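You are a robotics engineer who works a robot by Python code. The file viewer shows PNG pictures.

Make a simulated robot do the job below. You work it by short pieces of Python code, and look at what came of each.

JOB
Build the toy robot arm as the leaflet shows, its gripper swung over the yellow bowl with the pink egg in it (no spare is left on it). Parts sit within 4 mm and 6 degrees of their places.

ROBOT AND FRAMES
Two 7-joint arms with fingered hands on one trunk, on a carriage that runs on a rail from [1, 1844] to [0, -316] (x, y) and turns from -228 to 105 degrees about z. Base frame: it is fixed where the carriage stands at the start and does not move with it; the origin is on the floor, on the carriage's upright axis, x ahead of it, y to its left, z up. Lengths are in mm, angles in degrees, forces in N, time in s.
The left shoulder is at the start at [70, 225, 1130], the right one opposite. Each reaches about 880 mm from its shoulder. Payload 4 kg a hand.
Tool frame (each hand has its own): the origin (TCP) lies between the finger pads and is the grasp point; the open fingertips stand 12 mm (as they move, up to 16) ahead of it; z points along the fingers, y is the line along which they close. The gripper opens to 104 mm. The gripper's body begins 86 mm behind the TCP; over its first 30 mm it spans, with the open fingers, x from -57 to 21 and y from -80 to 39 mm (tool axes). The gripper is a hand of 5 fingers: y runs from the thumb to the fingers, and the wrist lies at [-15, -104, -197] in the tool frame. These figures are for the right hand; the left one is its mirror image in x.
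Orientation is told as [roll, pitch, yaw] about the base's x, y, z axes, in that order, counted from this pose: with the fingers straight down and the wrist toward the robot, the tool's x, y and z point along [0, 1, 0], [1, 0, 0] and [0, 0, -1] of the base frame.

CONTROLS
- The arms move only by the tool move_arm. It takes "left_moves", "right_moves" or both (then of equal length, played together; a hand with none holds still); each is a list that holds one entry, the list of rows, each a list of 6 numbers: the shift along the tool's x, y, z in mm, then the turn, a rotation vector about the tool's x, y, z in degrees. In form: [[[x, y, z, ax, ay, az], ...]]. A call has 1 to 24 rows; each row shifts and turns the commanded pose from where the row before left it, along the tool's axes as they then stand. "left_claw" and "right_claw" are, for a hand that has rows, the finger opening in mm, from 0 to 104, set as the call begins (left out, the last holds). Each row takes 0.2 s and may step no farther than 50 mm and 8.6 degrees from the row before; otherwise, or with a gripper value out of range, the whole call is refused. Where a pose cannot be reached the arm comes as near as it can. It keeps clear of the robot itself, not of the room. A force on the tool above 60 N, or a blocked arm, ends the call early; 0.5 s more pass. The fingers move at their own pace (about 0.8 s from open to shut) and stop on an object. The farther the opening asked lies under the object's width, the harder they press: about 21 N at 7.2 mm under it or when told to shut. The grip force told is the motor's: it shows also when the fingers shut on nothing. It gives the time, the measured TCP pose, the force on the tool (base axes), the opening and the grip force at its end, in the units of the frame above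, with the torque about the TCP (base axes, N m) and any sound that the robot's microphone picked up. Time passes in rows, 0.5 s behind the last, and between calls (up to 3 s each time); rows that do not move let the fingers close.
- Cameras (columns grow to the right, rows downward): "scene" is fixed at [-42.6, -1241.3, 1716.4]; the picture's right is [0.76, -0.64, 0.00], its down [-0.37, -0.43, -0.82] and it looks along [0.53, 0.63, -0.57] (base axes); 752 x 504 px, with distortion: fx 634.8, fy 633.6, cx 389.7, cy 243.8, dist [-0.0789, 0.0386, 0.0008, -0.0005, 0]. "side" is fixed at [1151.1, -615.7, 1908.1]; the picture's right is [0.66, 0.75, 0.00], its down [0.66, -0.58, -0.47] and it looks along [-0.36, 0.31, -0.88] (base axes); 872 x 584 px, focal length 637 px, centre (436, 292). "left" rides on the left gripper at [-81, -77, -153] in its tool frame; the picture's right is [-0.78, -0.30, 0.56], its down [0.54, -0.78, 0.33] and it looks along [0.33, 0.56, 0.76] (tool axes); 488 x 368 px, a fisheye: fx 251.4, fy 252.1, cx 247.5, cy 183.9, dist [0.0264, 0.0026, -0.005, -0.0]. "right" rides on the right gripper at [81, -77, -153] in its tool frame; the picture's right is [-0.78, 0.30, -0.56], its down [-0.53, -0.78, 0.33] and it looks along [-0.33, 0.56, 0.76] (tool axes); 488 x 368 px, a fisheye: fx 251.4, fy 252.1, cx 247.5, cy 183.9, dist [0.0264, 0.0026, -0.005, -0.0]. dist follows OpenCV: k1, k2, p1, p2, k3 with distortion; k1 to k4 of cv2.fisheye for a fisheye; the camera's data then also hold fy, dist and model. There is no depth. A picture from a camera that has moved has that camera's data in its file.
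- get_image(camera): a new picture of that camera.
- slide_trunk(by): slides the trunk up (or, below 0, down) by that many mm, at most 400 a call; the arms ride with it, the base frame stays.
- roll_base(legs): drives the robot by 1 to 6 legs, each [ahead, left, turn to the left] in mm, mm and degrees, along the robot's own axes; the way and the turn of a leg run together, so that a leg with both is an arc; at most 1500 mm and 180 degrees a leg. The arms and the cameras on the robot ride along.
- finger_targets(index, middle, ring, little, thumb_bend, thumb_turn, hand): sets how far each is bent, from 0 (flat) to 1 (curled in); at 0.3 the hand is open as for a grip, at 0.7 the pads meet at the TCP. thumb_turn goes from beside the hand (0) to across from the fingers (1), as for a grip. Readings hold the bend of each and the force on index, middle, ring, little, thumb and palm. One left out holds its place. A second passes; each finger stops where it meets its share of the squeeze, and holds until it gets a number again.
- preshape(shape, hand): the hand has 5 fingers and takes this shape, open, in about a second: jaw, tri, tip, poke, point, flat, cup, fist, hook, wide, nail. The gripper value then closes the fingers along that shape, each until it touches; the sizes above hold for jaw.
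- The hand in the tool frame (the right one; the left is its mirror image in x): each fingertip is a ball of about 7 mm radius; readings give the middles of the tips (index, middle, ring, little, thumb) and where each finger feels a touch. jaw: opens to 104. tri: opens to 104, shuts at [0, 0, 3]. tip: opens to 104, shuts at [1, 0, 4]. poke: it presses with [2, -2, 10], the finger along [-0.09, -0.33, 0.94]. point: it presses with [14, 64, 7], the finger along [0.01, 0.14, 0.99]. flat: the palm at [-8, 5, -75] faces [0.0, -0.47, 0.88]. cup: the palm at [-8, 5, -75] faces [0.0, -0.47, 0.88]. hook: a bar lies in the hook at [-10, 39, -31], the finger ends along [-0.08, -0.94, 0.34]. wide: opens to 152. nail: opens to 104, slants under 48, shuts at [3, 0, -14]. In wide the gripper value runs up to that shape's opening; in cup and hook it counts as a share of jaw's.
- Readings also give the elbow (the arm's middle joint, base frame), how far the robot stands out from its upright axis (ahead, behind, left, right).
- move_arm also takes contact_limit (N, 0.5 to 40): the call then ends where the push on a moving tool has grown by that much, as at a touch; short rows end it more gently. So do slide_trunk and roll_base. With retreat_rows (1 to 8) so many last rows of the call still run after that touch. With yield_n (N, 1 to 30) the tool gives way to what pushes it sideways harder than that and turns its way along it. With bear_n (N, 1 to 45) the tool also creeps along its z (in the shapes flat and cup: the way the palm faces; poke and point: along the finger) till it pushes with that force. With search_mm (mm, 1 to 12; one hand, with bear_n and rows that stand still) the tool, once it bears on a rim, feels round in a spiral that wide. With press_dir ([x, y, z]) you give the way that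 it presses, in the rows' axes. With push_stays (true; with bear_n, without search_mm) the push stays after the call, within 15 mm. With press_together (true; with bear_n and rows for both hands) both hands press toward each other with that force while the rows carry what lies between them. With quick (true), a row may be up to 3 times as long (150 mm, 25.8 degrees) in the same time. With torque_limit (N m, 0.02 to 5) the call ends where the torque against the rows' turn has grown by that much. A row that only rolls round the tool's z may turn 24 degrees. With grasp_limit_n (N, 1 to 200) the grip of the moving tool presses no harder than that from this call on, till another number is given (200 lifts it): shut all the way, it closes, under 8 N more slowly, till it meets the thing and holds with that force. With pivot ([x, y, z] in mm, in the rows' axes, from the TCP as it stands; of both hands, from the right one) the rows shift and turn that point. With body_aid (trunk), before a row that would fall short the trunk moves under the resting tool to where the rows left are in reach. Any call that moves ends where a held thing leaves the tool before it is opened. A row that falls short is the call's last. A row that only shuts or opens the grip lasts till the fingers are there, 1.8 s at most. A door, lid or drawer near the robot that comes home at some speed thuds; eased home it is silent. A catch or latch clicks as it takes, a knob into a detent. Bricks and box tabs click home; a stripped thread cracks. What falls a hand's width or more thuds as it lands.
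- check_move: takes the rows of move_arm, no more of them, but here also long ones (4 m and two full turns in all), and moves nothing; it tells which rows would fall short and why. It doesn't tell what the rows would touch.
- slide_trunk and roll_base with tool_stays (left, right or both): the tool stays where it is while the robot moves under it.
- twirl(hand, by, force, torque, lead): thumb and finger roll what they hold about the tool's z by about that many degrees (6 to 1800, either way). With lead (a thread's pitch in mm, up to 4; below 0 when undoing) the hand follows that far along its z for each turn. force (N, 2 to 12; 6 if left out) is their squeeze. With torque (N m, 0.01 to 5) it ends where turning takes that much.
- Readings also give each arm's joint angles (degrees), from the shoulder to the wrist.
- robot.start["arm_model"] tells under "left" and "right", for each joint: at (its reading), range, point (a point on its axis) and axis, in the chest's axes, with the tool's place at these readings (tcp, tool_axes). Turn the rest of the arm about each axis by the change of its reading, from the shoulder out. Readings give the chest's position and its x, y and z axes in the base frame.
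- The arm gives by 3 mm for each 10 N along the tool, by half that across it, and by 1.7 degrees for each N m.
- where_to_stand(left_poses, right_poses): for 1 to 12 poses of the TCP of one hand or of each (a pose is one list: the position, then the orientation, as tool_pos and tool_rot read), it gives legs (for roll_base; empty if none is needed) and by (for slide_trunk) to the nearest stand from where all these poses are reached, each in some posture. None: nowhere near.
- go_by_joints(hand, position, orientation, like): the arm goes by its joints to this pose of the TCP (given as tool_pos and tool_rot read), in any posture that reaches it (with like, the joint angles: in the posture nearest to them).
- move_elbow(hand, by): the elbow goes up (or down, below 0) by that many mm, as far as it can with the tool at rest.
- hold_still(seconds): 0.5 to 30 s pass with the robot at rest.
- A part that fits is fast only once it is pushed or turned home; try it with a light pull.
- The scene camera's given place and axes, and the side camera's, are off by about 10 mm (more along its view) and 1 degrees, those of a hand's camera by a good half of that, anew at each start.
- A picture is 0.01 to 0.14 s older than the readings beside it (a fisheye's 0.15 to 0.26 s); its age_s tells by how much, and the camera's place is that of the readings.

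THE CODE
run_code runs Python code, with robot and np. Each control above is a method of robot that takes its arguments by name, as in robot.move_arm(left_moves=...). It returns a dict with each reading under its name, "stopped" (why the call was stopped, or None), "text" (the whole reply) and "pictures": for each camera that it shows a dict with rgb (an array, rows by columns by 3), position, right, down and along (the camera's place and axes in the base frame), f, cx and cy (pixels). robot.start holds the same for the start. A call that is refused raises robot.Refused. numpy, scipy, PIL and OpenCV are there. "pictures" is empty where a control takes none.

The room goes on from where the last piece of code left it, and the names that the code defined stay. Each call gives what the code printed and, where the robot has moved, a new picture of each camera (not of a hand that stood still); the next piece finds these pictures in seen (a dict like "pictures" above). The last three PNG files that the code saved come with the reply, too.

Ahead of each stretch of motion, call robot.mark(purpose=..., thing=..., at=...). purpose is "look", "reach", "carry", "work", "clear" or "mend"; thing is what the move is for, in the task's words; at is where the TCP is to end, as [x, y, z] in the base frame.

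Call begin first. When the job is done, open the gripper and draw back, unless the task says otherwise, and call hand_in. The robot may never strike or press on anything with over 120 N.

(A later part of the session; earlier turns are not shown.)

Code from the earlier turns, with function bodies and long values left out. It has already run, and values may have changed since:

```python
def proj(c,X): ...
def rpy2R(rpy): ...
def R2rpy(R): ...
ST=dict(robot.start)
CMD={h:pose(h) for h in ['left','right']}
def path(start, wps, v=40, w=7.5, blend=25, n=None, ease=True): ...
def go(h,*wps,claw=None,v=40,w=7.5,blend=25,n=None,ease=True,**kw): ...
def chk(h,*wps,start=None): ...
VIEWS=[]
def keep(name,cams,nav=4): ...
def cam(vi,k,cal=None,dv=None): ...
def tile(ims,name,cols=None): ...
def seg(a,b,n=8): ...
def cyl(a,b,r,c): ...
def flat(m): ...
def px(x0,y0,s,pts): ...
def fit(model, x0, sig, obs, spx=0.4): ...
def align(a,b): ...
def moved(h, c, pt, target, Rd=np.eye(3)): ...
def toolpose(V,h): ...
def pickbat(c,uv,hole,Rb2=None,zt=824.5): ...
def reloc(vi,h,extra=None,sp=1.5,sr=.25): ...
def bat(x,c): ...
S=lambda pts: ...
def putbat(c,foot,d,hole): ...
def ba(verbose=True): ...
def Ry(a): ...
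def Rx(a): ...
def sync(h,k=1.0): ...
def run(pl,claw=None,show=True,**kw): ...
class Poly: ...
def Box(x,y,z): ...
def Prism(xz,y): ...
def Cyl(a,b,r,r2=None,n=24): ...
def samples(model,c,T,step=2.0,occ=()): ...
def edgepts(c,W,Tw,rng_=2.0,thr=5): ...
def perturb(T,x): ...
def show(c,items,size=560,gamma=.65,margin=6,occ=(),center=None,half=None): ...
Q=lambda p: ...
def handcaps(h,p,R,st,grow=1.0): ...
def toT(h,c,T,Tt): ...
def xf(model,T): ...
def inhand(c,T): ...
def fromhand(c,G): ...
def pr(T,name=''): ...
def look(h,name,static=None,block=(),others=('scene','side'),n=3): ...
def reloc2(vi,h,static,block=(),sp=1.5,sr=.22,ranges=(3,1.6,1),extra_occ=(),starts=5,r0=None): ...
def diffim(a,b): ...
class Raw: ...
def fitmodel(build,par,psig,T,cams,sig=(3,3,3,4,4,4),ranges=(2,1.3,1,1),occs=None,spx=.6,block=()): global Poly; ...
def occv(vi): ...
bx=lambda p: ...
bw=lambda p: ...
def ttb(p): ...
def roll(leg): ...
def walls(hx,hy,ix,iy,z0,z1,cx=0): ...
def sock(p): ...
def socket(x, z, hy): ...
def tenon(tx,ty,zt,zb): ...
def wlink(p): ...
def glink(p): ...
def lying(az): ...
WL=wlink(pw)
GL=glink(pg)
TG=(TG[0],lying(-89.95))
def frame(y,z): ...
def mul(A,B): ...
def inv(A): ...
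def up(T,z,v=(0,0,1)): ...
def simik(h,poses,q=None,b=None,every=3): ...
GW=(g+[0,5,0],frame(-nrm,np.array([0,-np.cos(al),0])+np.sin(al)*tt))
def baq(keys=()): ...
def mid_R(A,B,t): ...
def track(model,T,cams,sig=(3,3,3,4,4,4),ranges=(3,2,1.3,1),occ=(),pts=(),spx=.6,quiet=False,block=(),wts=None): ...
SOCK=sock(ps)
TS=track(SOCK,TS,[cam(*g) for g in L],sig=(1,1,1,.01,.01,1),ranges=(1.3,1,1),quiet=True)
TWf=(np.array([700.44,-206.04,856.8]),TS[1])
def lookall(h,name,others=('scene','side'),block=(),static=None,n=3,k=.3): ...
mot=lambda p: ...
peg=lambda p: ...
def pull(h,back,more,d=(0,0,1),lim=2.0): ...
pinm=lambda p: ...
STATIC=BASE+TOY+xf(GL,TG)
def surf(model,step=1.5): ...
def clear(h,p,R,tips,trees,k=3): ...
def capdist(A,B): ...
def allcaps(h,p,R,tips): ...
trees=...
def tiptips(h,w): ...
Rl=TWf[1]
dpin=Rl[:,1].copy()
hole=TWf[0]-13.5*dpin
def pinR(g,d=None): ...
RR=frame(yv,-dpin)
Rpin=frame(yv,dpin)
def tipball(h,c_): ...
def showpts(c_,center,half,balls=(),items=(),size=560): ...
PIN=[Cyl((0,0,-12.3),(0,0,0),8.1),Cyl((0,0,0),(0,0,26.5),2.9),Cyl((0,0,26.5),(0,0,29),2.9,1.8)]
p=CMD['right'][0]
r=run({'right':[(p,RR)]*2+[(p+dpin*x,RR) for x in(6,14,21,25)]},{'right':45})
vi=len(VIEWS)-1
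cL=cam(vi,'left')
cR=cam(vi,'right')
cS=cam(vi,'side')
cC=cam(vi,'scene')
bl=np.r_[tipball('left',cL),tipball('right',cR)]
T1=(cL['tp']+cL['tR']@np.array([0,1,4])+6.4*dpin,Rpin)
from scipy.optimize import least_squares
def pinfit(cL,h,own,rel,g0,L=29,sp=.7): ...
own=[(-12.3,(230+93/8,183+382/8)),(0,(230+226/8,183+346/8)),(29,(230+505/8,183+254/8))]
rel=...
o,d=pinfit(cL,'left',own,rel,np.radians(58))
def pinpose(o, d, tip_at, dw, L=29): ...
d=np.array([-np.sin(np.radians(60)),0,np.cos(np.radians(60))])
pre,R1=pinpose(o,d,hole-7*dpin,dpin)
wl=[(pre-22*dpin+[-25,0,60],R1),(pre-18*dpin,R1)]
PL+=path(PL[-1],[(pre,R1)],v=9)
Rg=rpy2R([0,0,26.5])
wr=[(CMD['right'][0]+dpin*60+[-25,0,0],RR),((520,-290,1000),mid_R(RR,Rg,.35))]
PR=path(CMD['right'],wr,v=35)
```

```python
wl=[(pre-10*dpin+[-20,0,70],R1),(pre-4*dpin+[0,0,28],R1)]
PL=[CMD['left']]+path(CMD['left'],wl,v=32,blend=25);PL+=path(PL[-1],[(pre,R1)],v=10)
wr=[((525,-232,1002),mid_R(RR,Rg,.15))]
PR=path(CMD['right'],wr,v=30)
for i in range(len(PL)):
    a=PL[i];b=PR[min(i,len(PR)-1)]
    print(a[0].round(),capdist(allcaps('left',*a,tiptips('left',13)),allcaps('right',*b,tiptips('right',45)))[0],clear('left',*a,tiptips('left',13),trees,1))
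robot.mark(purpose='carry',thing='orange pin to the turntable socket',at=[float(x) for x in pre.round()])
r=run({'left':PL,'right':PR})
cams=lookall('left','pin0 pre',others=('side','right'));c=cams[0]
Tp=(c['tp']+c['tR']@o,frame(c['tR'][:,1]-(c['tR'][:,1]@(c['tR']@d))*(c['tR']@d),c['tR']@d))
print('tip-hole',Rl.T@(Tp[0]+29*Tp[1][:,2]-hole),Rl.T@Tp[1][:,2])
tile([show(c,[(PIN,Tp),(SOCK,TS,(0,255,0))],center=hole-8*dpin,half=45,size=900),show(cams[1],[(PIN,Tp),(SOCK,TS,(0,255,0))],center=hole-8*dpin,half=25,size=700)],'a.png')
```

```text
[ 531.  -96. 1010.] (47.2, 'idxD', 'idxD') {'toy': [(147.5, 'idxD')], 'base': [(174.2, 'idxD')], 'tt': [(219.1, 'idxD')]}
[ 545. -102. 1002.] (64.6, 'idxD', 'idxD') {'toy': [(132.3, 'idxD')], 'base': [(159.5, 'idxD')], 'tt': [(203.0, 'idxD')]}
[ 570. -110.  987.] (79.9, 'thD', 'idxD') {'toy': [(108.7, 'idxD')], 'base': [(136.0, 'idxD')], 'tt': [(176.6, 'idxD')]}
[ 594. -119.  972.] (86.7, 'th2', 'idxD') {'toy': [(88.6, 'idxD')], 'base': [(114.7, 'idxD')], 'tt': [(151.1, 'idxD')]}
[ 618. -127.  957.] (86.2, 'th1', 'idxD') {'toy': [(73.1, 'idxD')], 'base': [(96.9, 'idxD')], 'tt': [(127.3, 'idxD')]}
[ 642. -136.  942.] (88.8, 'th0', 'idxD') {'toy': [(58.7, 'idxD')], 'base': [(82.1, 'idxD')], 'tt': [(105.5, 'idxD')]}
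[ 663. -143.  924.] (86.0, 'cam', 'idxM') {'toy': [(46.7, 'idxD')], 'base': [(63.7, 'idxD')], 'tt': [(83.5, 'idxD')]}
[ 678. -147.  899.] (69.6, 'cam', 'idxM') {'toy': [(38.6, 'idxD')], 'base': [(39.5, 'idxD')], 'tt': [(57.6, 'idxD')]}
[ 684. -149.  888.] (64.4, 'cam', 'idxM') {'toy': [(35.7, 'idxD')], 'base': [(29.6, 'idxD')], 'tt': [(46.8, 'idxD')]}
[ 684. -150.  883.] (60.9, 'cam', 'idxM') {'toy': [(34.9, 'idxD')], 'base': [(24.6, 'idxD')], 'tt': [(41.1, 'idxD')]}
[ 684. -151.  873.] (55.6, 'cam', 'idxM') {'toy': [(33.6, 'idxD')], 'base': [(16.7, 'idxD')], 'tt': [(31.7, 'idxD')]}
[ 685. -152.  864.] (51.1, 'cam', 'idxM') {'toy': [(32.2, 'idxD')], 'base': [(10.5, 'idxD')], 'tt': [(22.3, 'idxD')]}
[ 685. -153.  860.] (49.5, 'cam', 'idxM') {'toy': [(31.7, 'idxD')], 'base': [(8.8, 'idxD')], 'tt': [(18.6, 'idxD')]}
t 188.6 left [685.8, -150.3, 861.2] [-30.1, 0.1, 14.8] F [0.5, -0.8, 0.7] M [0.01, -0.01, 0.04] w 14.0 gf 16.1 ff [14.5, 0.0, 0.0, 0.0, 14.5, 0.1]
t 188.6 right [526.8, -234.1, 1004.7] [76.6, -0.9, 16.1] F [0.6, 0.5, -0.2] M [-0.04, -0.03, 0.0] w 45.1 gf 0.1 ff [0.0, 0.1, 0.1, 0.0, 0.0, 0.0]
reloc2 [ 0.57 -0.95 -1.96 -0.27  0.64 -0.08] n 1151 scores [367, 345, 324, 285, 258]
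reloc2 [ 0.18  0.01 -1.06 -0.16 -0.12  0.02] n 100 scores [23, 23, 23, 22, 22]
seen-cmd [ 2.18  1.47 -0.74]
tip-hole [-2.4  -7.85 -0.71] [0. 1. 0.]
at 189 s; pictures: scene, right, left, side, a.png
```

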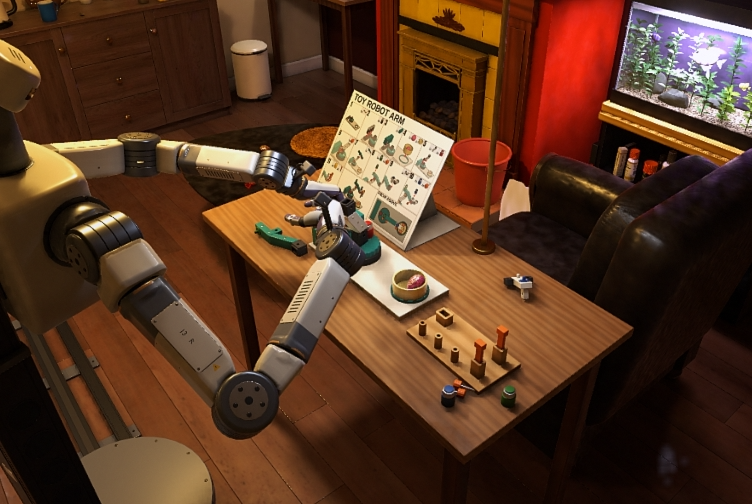

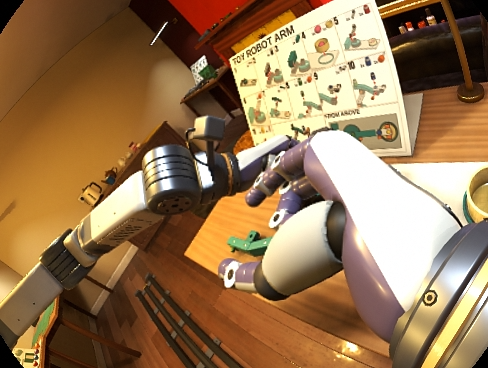

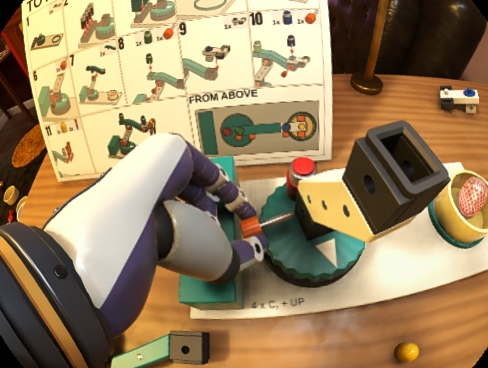

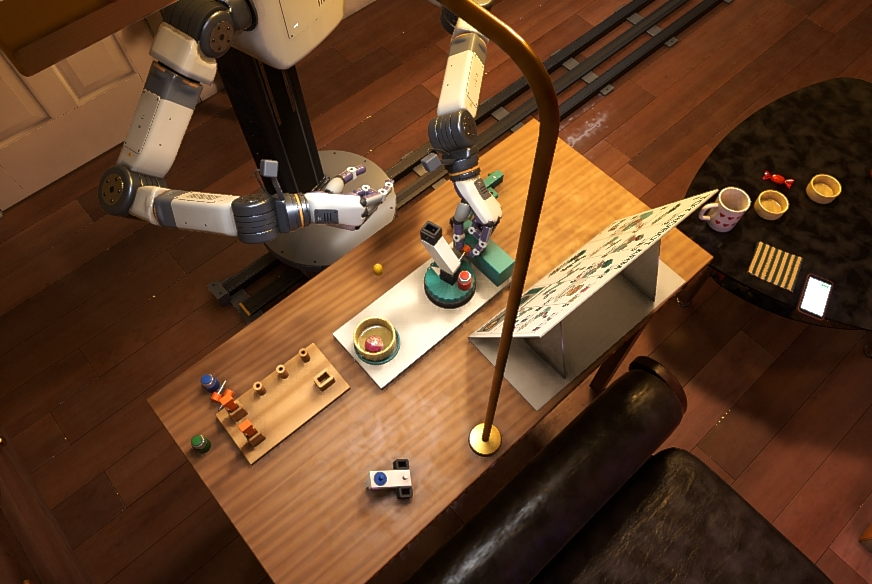

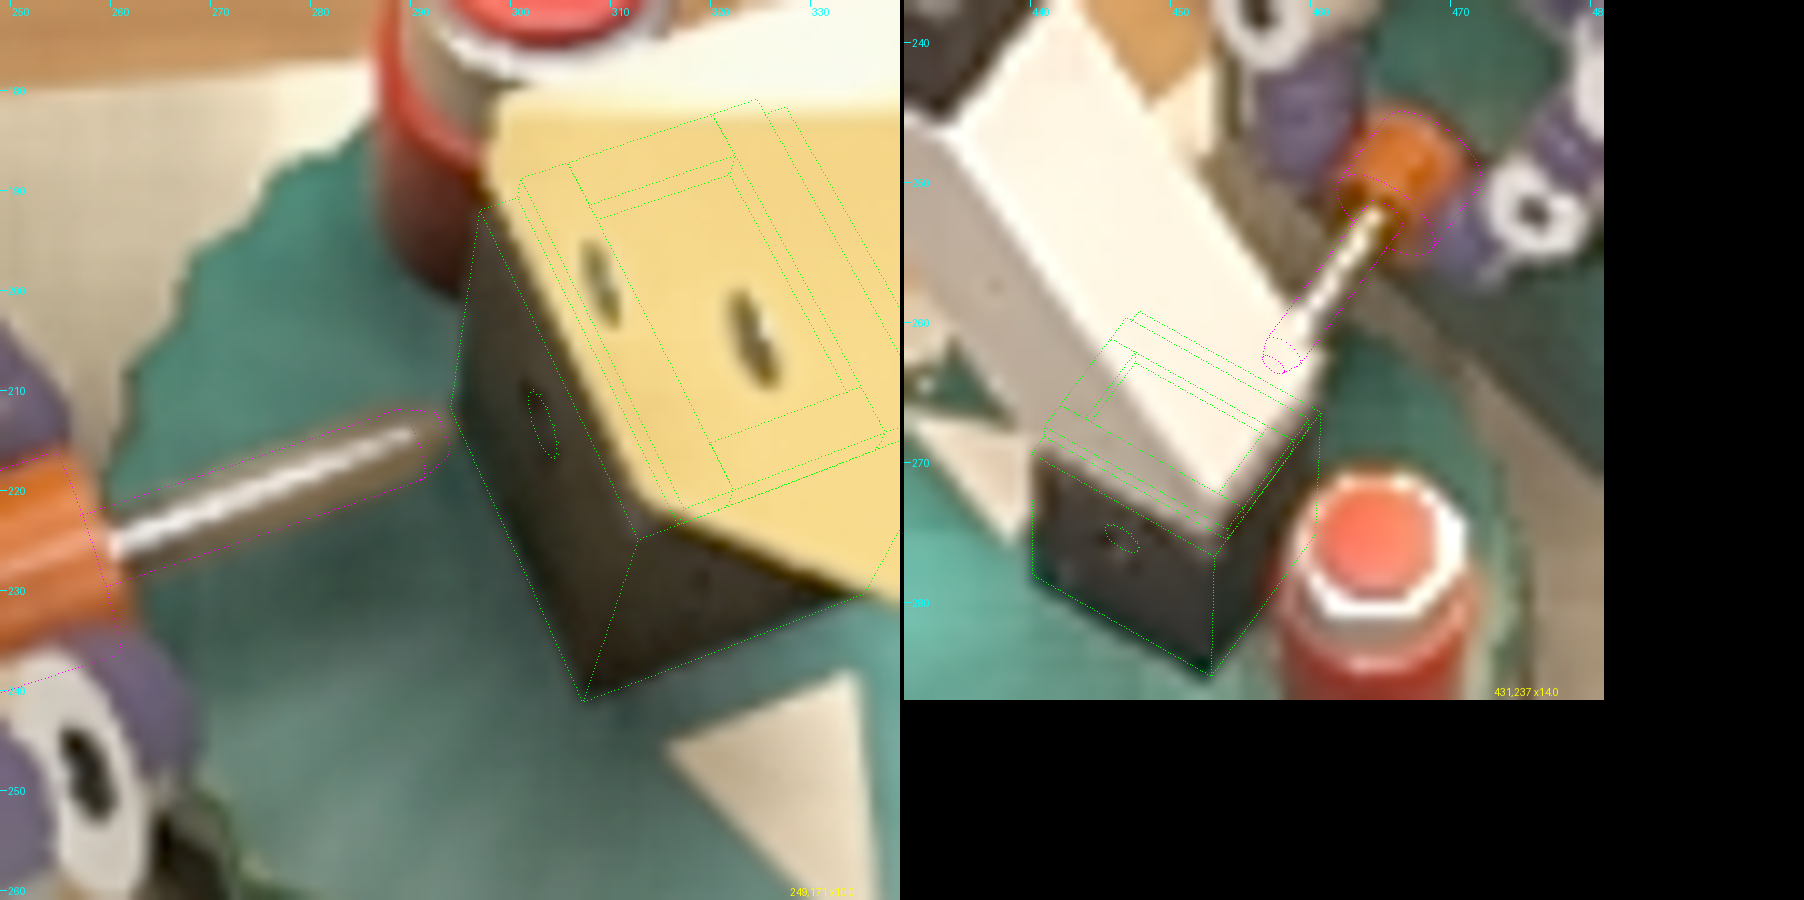

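```python
def enh(c_,x0,y0,x1,y1,s,lo=None,hi=None):
    a=np.asarray(c_['rgb'],float)[y0:y1,x0:x1];g=a.mean(2)
    lo=np.percentile(g,1) if lo is None else lo;hi=np.percentile(g,60) if hi is None else hi
    c2=dict(c_);c2['rgb']=np.clip((np.asarray(c_['rgb'],float)-lo)/(hi-lo)*255,0,255).astype(np.uint8);return c2
ce=enh(c,292,190,315,240,1,15,75)
tile([show(ce,[(PIN,Tp),(SOCK,TS,(0,255,0))],center=hole,half=28,size=700,gamma=1),show(c,[(WL,TWf,(0,255,0))],size=800)],'a.png')
```

```text
at 189 s; pictures: a.png
```

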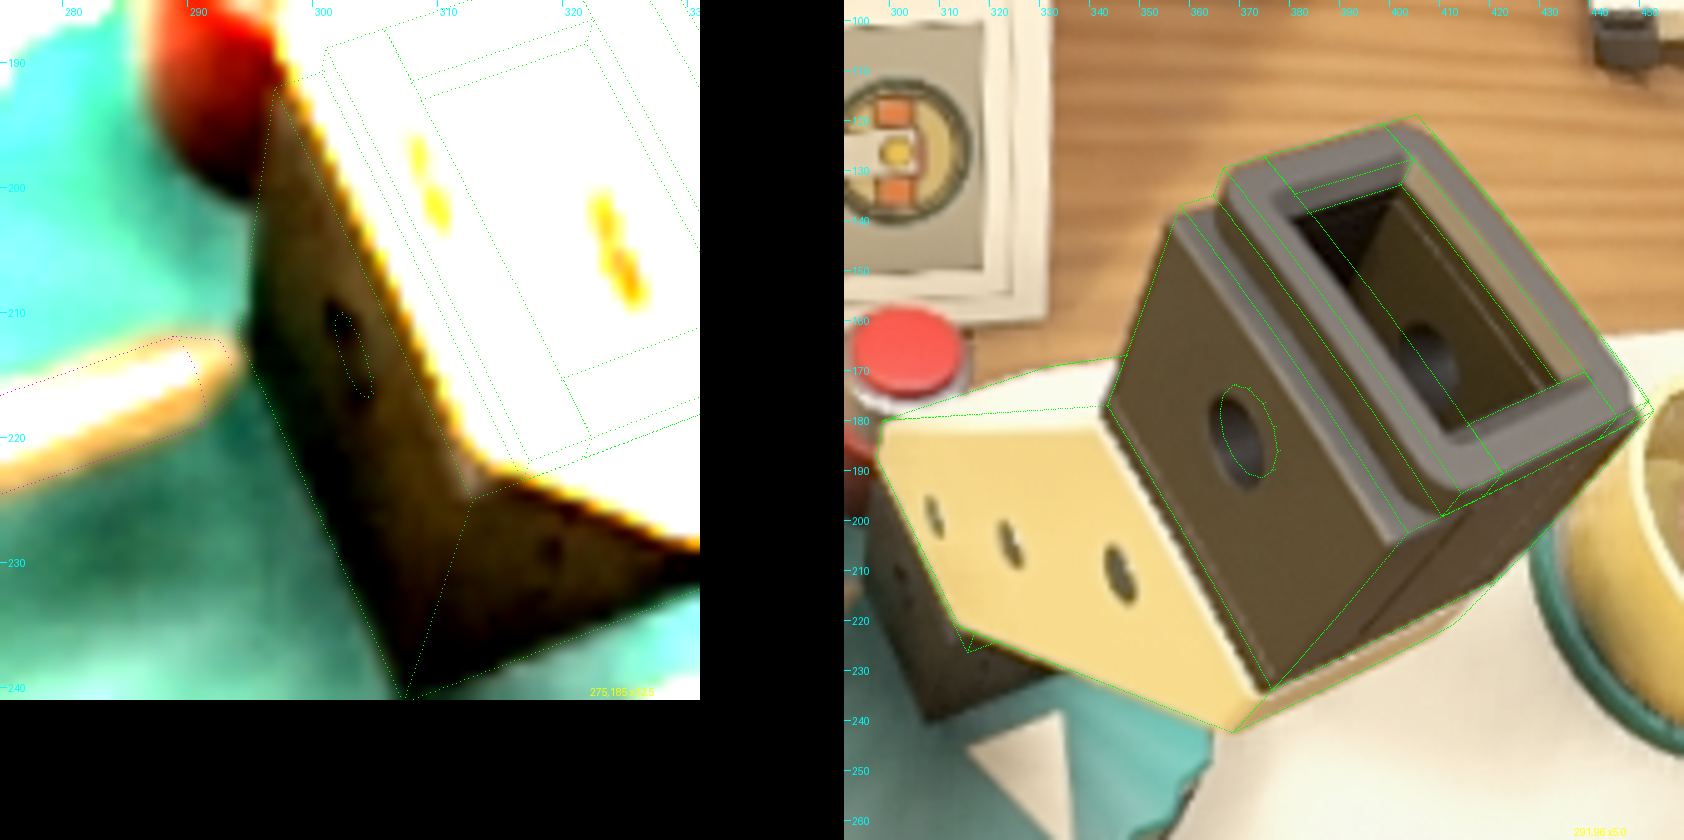

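```python
def pinseen(c_,o,d):
    dw=c_['tR']@d;y=c_['tR'][:,1];return (c_['tp']+c_['tR']@o,frame(y-(y@dw)*dw,dw))
p=CMD['left'][0]+Rl@np.array([2.0,5.5,0.5])
r=go('left',(p,R1),v=4,contact_limit=3)
cams=lookall('left','pin0 pre2',others=('side',));c=cams[0]
Tp=pinseen(c,o,d);print('tip-hole',Rl.T@(Tp[0]+29*Tp[1][:,2]-hole))
tile([show(enh(c,0,0,5,5,1,10,150),[(PIN,Tp),(SOCK,TS,(0,255,0))],center=hole-8*dpin,half=35,size=800,gamma=.8),show(cams[1],[(PIN,Tp),(SOCK,TS,(0,255,0))],center=hole-8*dpin,half=25,size=700)],'a.png')
```

```text
t 189.6 left [685.0, -158.1, 860.4] [-29.9, 0.0, 14.9] F [0.5, -0.8, -0.8] M [-0.01, -0.02, -0.02] w 14.0 gf 16.4 ff [14.3, 0.0, 0.1, 0.0, 14.4, 0.0]
reloc2 [0.07 1.02 0.3  0.09 0.27 0.03] n 1123 scores [339, 335, 308, 308, 260]
seen-cmd [0.64 1.81 0.67]
tip-hole [ 0.89 -3.1   1.02]
at 190 s; pictures: scene, left, side, a.png
```

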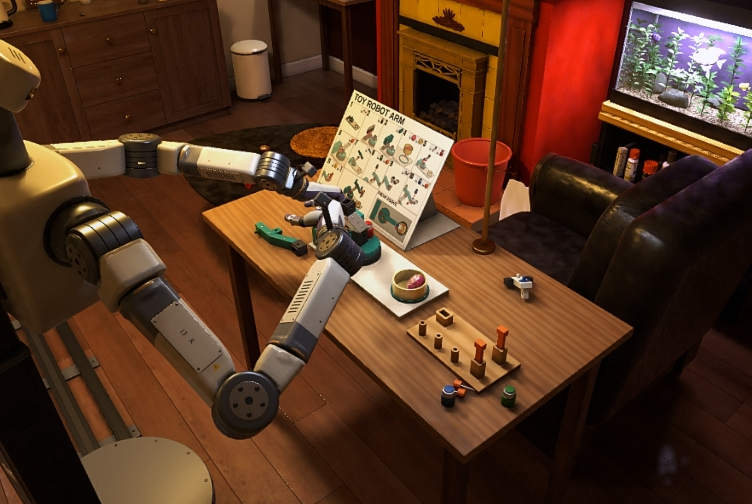

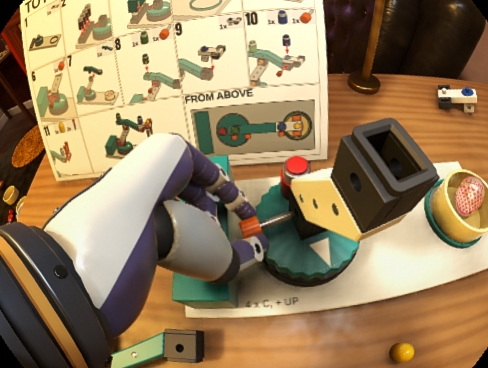

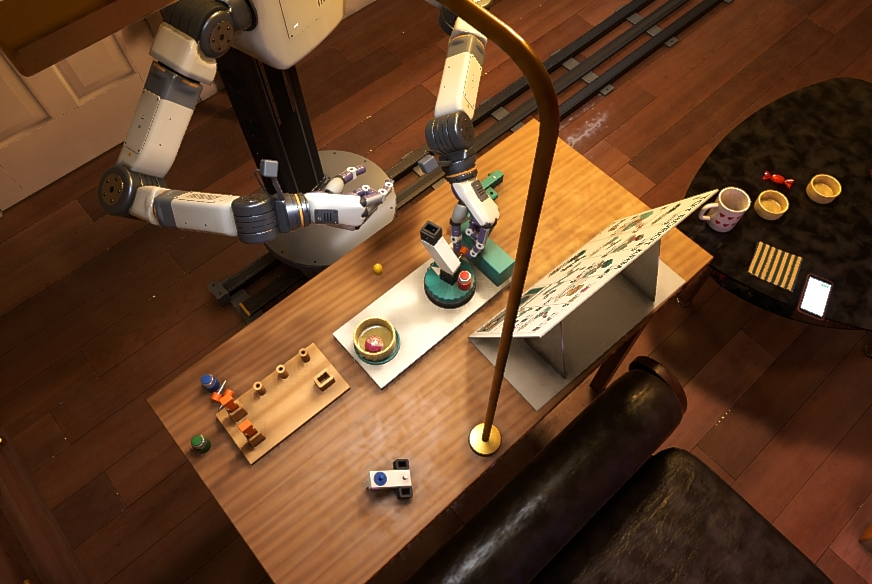

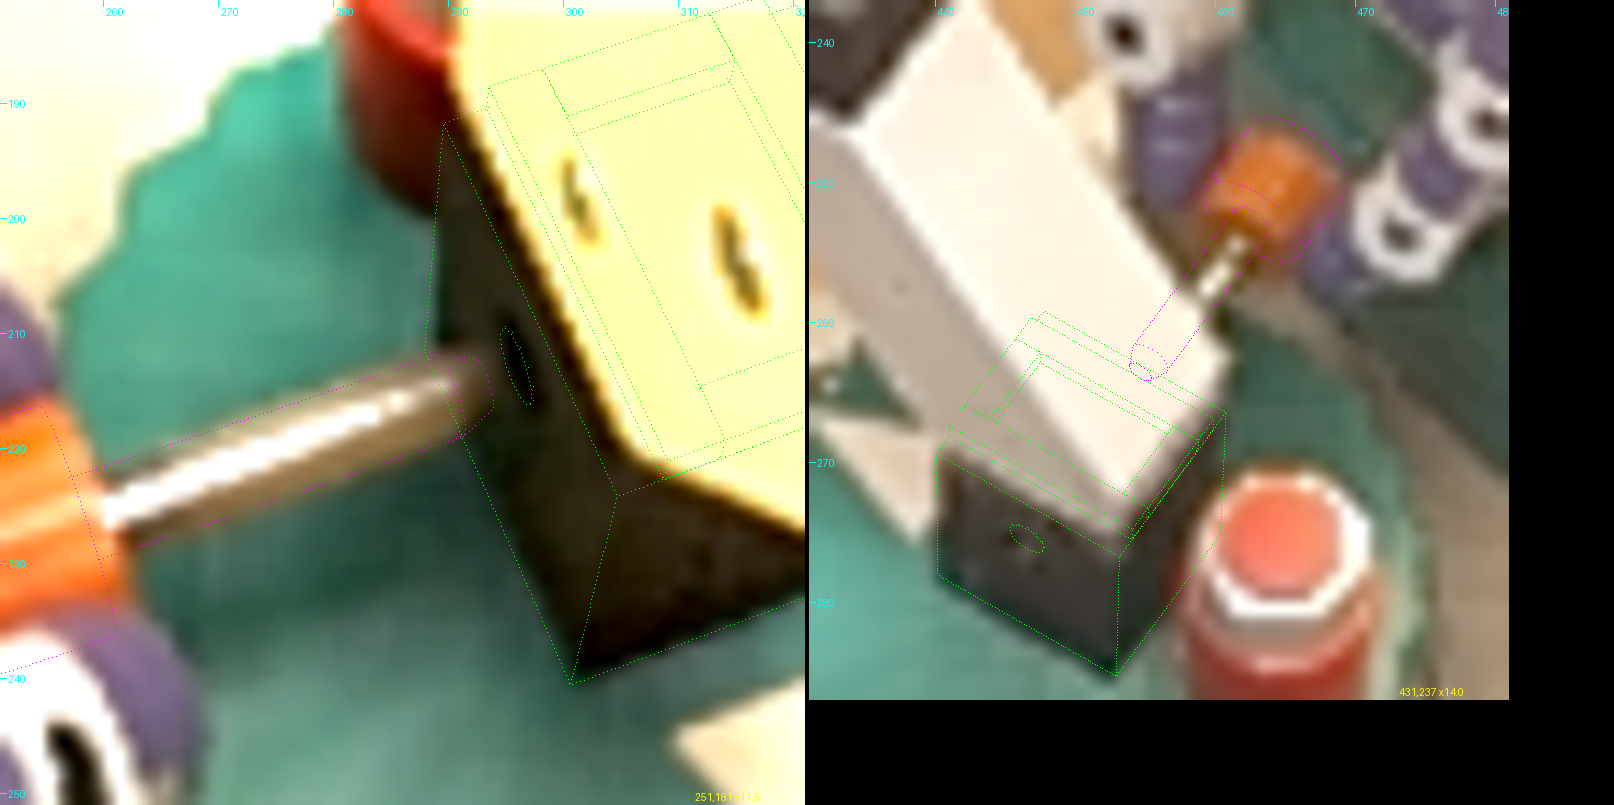

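```python
p=CMD['left'][0]+Rl@np.array([-0.3,1.0,-1.1])
robot.mark(purpose='work',thing='push the orange pin through the turntable socket',at=[float(x) for x in (p+28*dpin).round()])
p00=p.copy()
r=run({'left':[(p,R1)]+[(p+dpin*x,R1) for x in(2.5,5,8,12,16,20,24,27,29)]},contact_limit=4)
print(r['stopped'],r.get('heard'),(CMD['left'][0]-p00)@Rl)
cams=lookall('left','pin0 in',others=('side',));c=cams[0]
Tp=pinseen(c,o,d);print('tip-hole',Rl.T@(Tp[0]+29*Tp[1][:,2]-hole))
tile([show(enh(c,0,0,5,5,1,10,180),[(PIN,Tp),(SOCK,TS,(0,255,0))],center=hole-8*dpin,half=35,size=800,gamma=.8),show(cams[1],[(PIN,Tp),(SOCK,TS,(0,255,0))],center=hole-8*dpin,half=25,size=700)],'a.png')
```

```text
t 192.2 left [692.9, -183.2, 859.4] [-29.9, -0.1, 15.0] F [0.4, 2.2, 2.9] M [0.03, -0.02, 0.03] w 12.5 gf 16.5 ff [15.6, 0.0, 0.1, 0.0, 14.8, 0.1]
None None [-0. 29.  0.]
reloc2 [ 0.27 -0.25  0.68  0.19  0.27  0.01] n 1068 scores [419, 371, 357, 357, 295]
seen-cmd [0.6 3.2 1.7]
tip-hole [ 0.25 25.54  0.88]
at 192 s; pictures: scene, left, side, a.png
```

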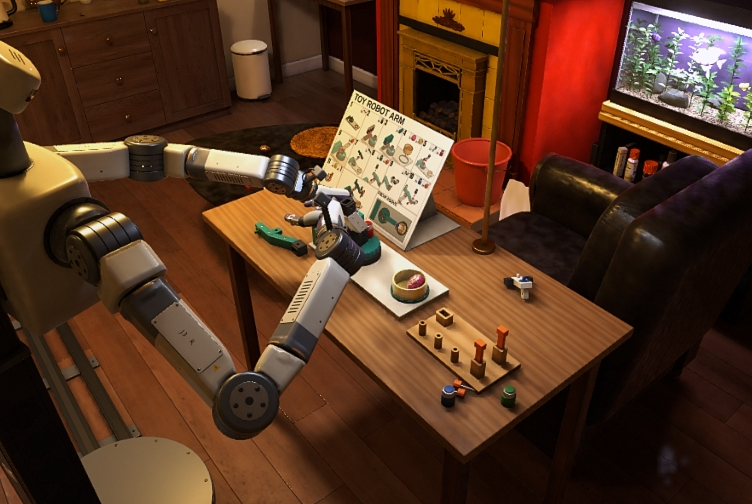

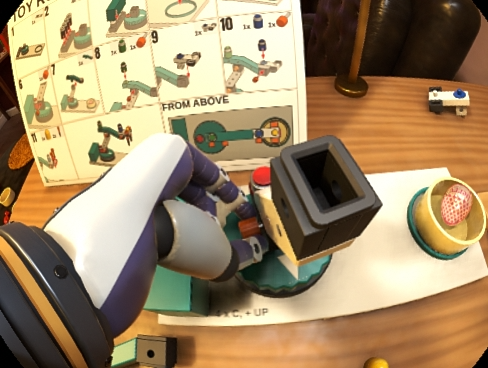

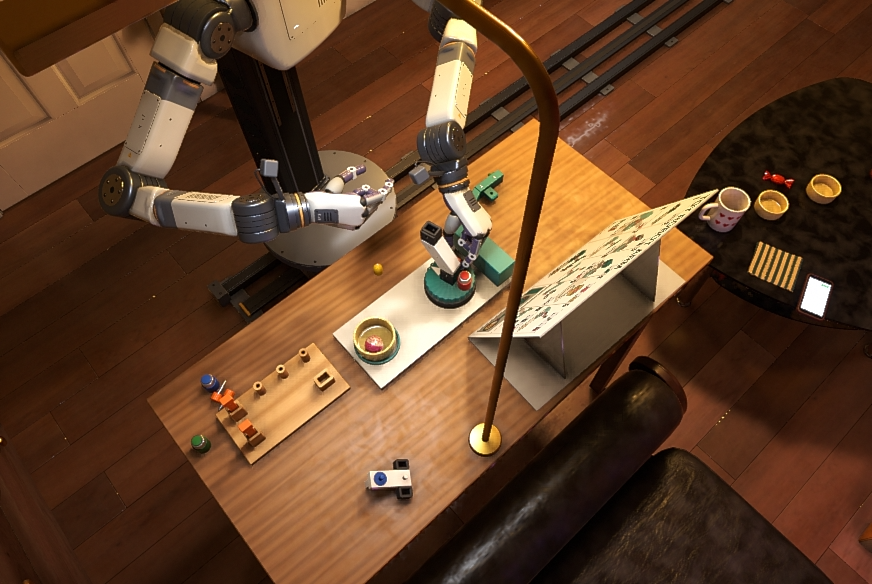

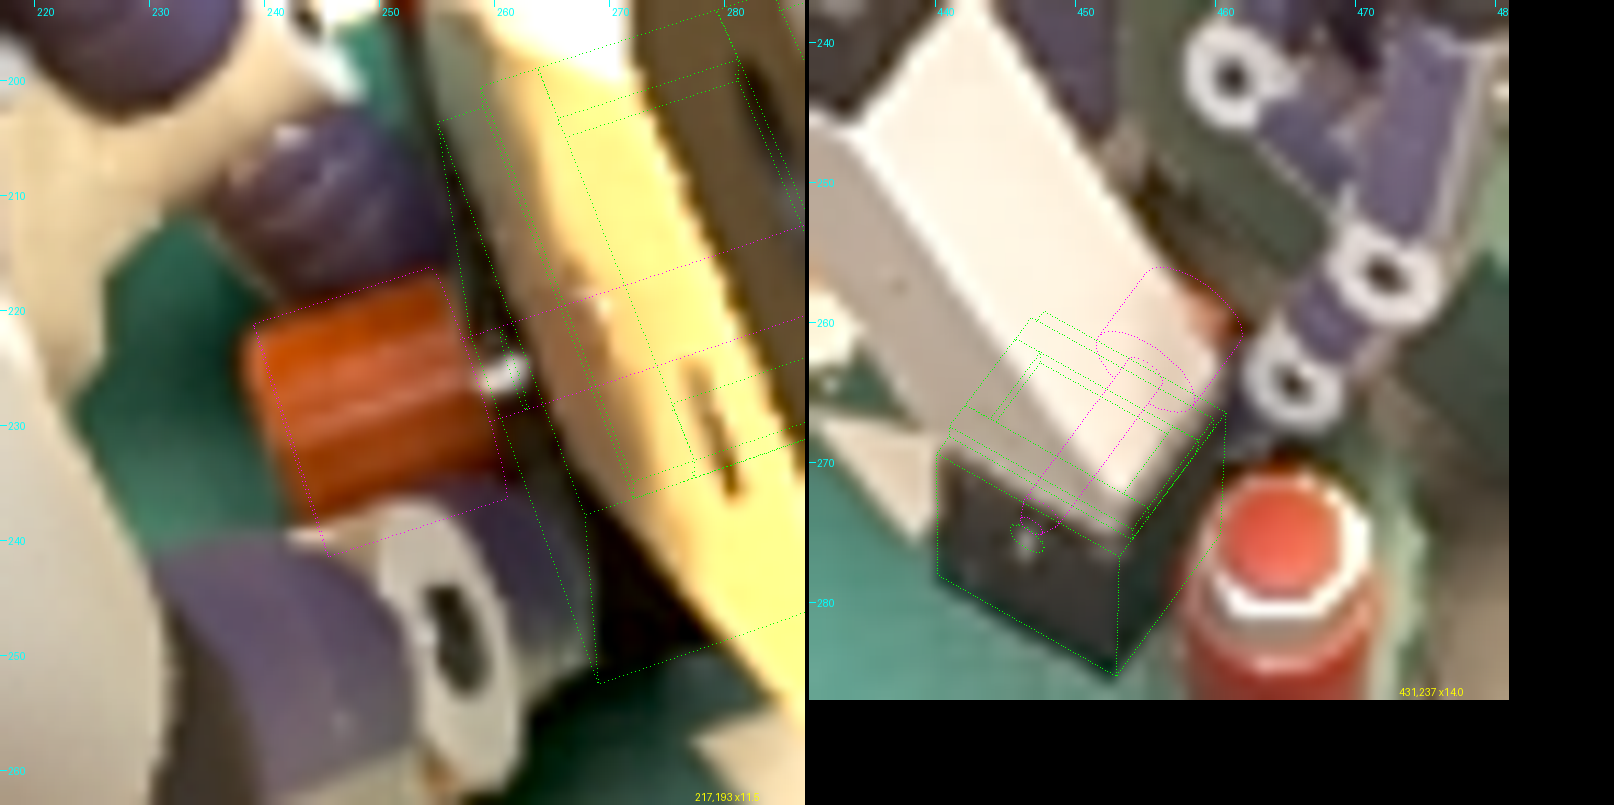

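```python
p=CMD['left'][0]+np.array([0,0,.8])
r=run({'left':[(p+dpin*x,R1) for x in(1,2,3,4,5,6,6)]},contact_limit=7)
print(r['stopped'],r.get('heard'),(CMD['left'][0]-p00)@Rl,r.get('left_touch'))
cams=lookall('left','pin0 in2',others=('side',));c=cams[0]
Tp=pinseen(c,o,d);print('tip-hole',Rl.T@(Tp[0]+29*Tp[1][:,2]-hole))
tile([show(enh(c,0,0,5,5,1,10,180),[(PIN,Tp),(SOCK,TS,(0,255,0))],center=hole-8*dpin,half=35,size=800,gamma=.8),show(cams[1],[(PIN,Tp),(SOCK,TS,(0,255,0))],center=hole-8*dpin,half=25,size=700)],'a.png')
```

```text
STOPPED: stopped in row 6 (left hand): the force on the tool changed by as much as was asked; the commanded pose now lies on the row's line, as far along as the tool got
t 193.9 left [693.3, -183.5, 859.5] [-29.8, -0.1, 15.3] F [-0.1, 3.5, 2.0] M [-0.02, 0.0, 0.02] w 12.5 gf 15.9 ff [16.2, 0.0, 0.0, 0.1, 15.8, 0.0]
stopped in row 6 (left hand): the force on the tool changed by as much as was asked; the commanded pose now lies on the row's line, as far along as the tool got None [-0. 29.  0.] [[-0.9, 10.9, 5.1], None, None, None, [0.2, -7.6, 3.8]]
reloc2 [ 0.32 -1.37 -0.51  0.1   0.45  0.06] n 1072 scores [324, 304, 278, 272, 256]
seen-cmd [1.25 1.87 0.34]
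tip-hole [-0.26 26.97 -0.53]
at 194 s; pictures: scene, side, a.png
```

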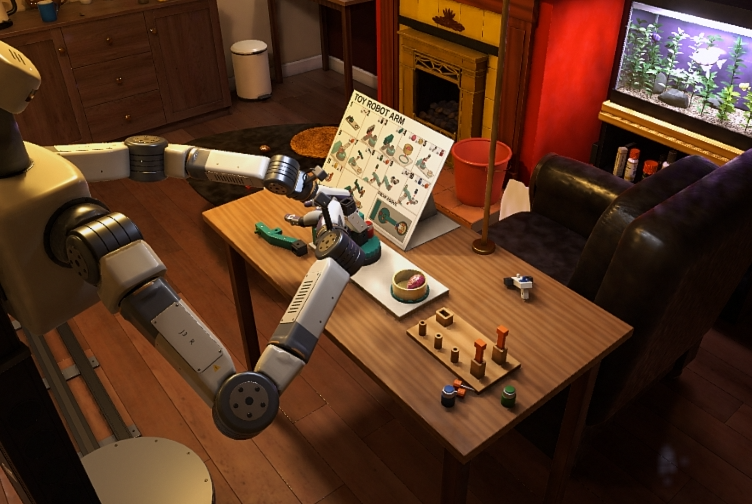

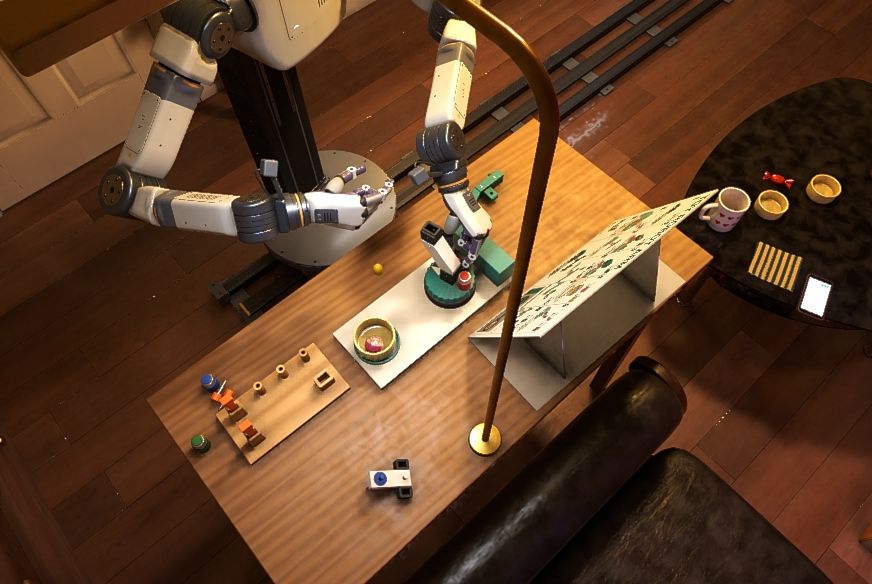

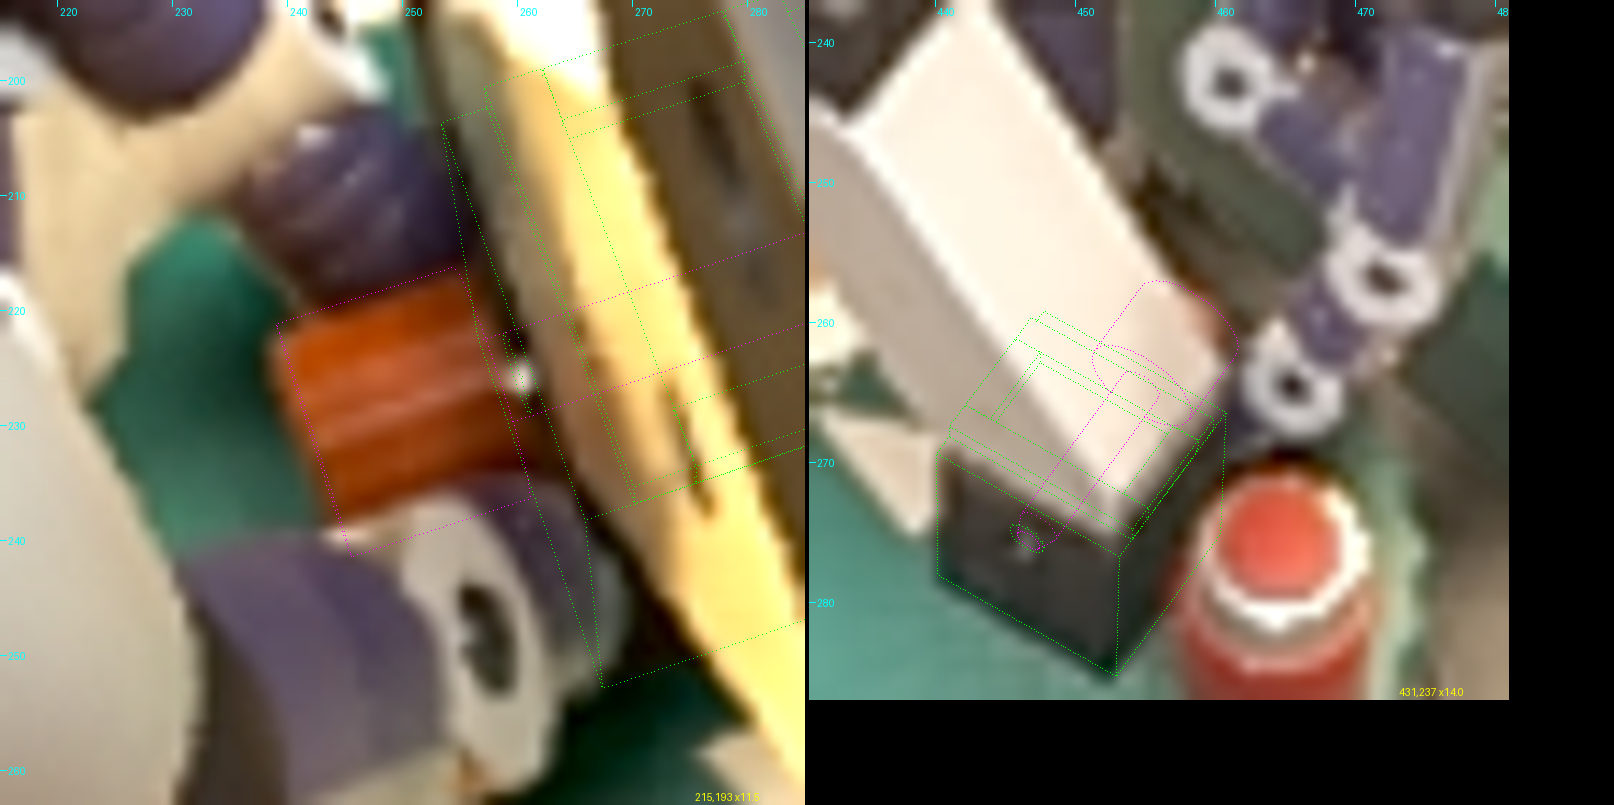

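```python
p=CMD['left'][0]-dpin*1.5
r=run({'left':[(p,R1),(p-dpin*1.5,R1),(p-dpin*3.5,R1)]},{'left':23},show=False)
p=CMD['left'][0]
r=run({'left':[(p,R1)]*2},{'left':0},grasp_limit_n=16)
print(ST['left_fingertips'],r.get('left_touch'))
cams=lookall('left','pin0 regrip',others=('side',));c=cams[0]
Tp=pinseen(c,o,d);print('tip-hole',Rl.T@(Tp[0]+29*Tp[1][:,2]-hole))
tile([show(enh(c,0,0,5,5,1,10,180),[(PIN,Tp),(SOCK,TS,(0,255,0))],center=hole-8*dpin,half=35,size=800,gamma=.8)],'a.png')
```

```text
t 196.6 left [690.1, -180.7, 859.3] [-29.9, -0.1, 14.8] F [1.3, 1.0, 0.2] M [0.0, 0.0, 0.03] w 11.9 gf 16.1 ff [16.0, 0.0, 0.0, 0.0, 13.9, 0.0]
[[0.7, 13.1, 4.3], [9.1, -2.8, -54.6], [24.9, -6.8, -62.0], [35.8, -7.3, -67.5], [0.1, -11.8, 1.9]] [[-0.1, 10.2, 4.4], None, None, None, [0.2, -6.9, 2.0]]
reloc2 [ 0.7  -1.04 -1.17  0.01  0.38  0.  ] n 1101 scores [322, 311, 286, 266, 255]
seen-cmd [ 0.99  0.59 -0.37]
tip-hole [ 0.64 23.16 -1.17]
at 197 s; pictures: scene, left, side, a.png
```

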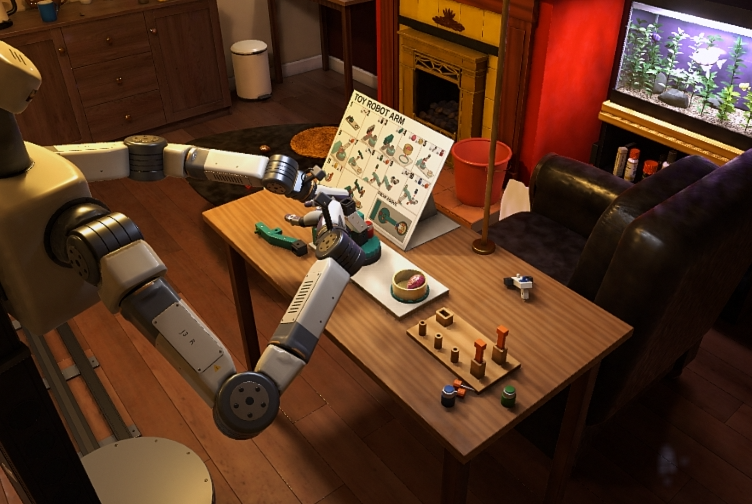

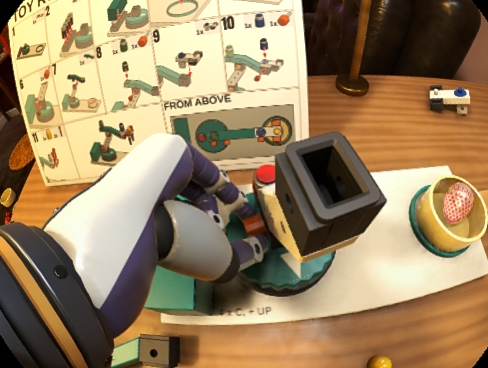

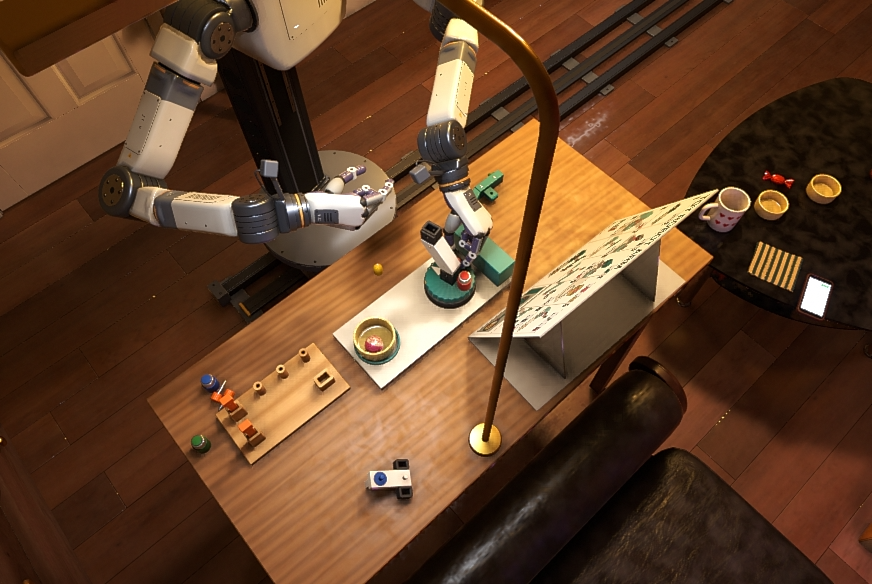

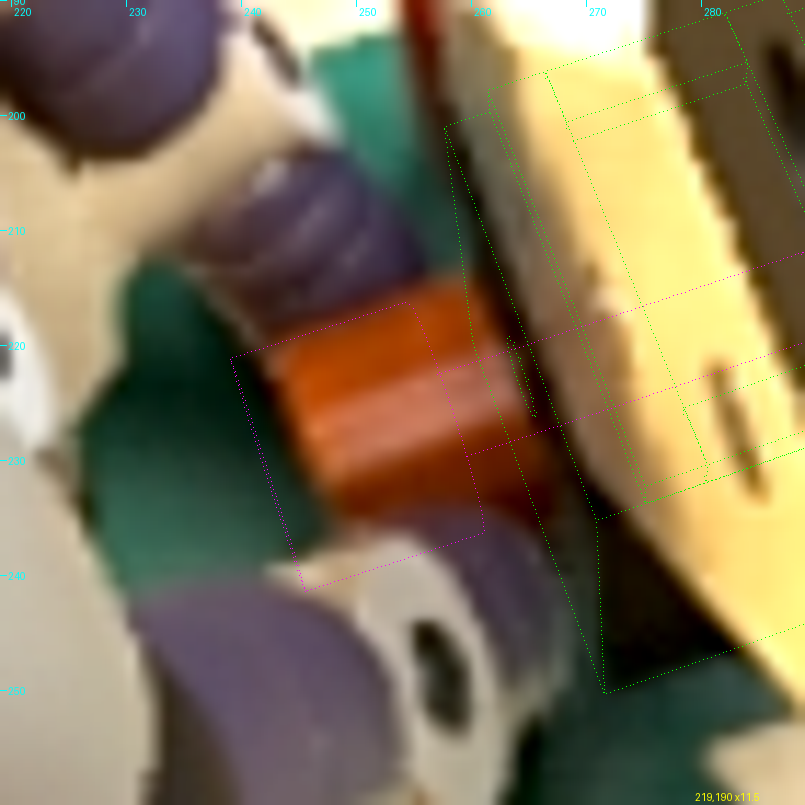

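```python
p=CMD['left'][0]
r=run({'left':[(p+dpin*x,R1) for x in(1.2,2.4,3.6,4.8,6,7,7)]},contact_limit=8)
print(r['stopped'],r.get('heard'),(CMD['left'][0]-p00)@Rl,r.get('left_touch'),ST['left_fingertips'])
cams=lookall('left','pin0 in3',others=('side',));c=cams[0]
Tp=pinseen(c,o+4*d,d);print('tip-hole',Rl.T@(Tp[0]+29*Tp[1][:,2]-hole))
tile([show(enh(c,0,0,5,5,1,10,180),[(PIN,Tp),(SOCK,TS,(0,255,0))],center=hole-8*dpin,half=35,size=700,gamma=.8),show(cams[1],[(STATIC,(np.zeros(3),np.eye(3)),(0,255,0))],center=np.array([700,-260,800.]),half=125,size=1000)],'a.png')
```

```text
t 198.1 left [693.4, -183.9, 860.5] [-29.6, -0.1, 15.1] F [-1.9, 6.5, 0.4] M [0.04, 0.0, 0.06] w 12.7 gf 16.1 ff [14.8, 0.0, 0.0, 0.0, 15.3, 0.0]
None None [ 0. 31.  0.] [[-0.2, 9.3, 3.9], None, None, None, [1.9, -7.8, 2.1]] [[-0.6, 14.3, 3.5], [8.8, -1.5, -58.4], [24.6, -4.6, -66.1], [38.4, -5.7, -70.1], [1.9, -13.6, 1.9]]
reloc2 [ 0.53 -0.53 -0.72  0.2   0.47 -0.02] n 1076 scores [337, 326, 320, 319, 287]
seen-cmd [1.25 4.8  1.14]
tip-hole [-0.82 30.13  0.02]
at 198 s; pictures: scene, side
```

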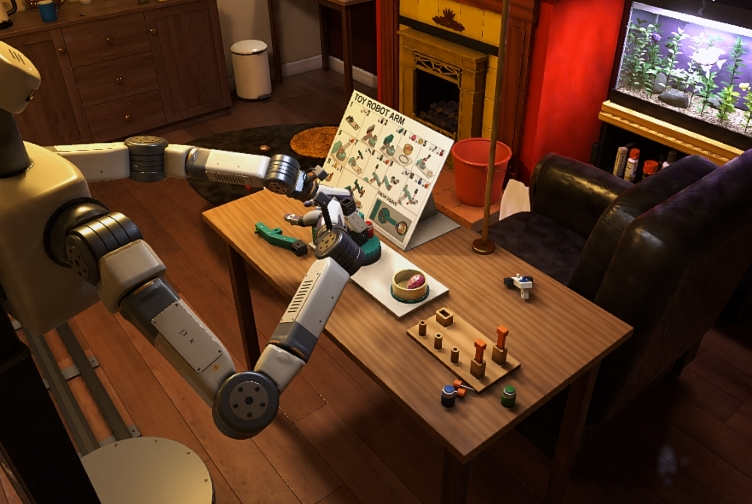

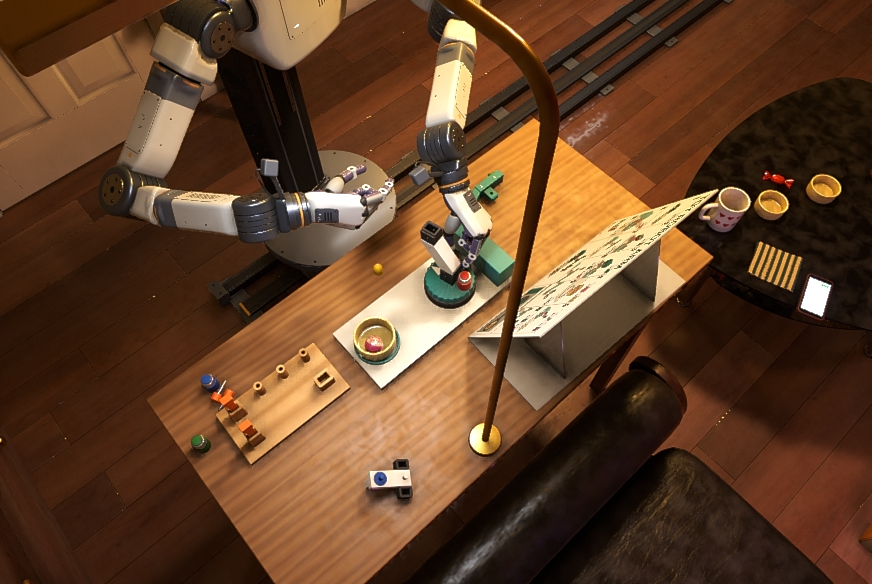

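```python
import os;print(os.getcwd(),os.path.getsize('a.png'));print(r['text'][:600])
tile([show(enh(c,0,0,5,5,1,10,180),[(PIN,Tp),(SOCK,TS,(0,255,0))],center=hole-8*dpin,half=35,size=700,gamma=.8),show(cams[1],[(SOCK,TS,(0,255,0))],center=hole-8*dpin,half=25,size=700)],'b.png')
```

```text
/workdir/runs/start0 1201128
time: 198.1
left_tool_pos: [693.4, -183.9, 860.5]
left_tool_rot: [-29.6, -0.1, 15.1]
left_ft_force: [-1.9, 6.5, 0.4]
left_moment: [0.04, 0.0, 0.06]
left_grip_width: 12.7
left_gripper_force: 16.1
left_shape: tip
left_bend: [0.64, 1.0, 1.0, 1.0, 0.65, 1.0]
left_finger forces: [14.8, 0.0, 0.0, 0.0, 15.3, 0.0]
left_fingertips: [[-0.6, 14.3, 3.5], [8.8, -1.5, -58.4], [24.6, -4.6, -66.1], [38.4, -5.7, -70.1], [1.9, -13.6, 1.9]]
left_touch: [[-0.2, 9.3, 3.9], -, -, -, [1.9, -7.8, 2.1]]
left_joint angles: [76.1, -12.0, -86.4, 52.3, 45.4, -49.4, 86.8]
left_elbow: [340.6, 126.2, 1047.7]
right_tool_pos:
at 198 s; pictures: b.png
```

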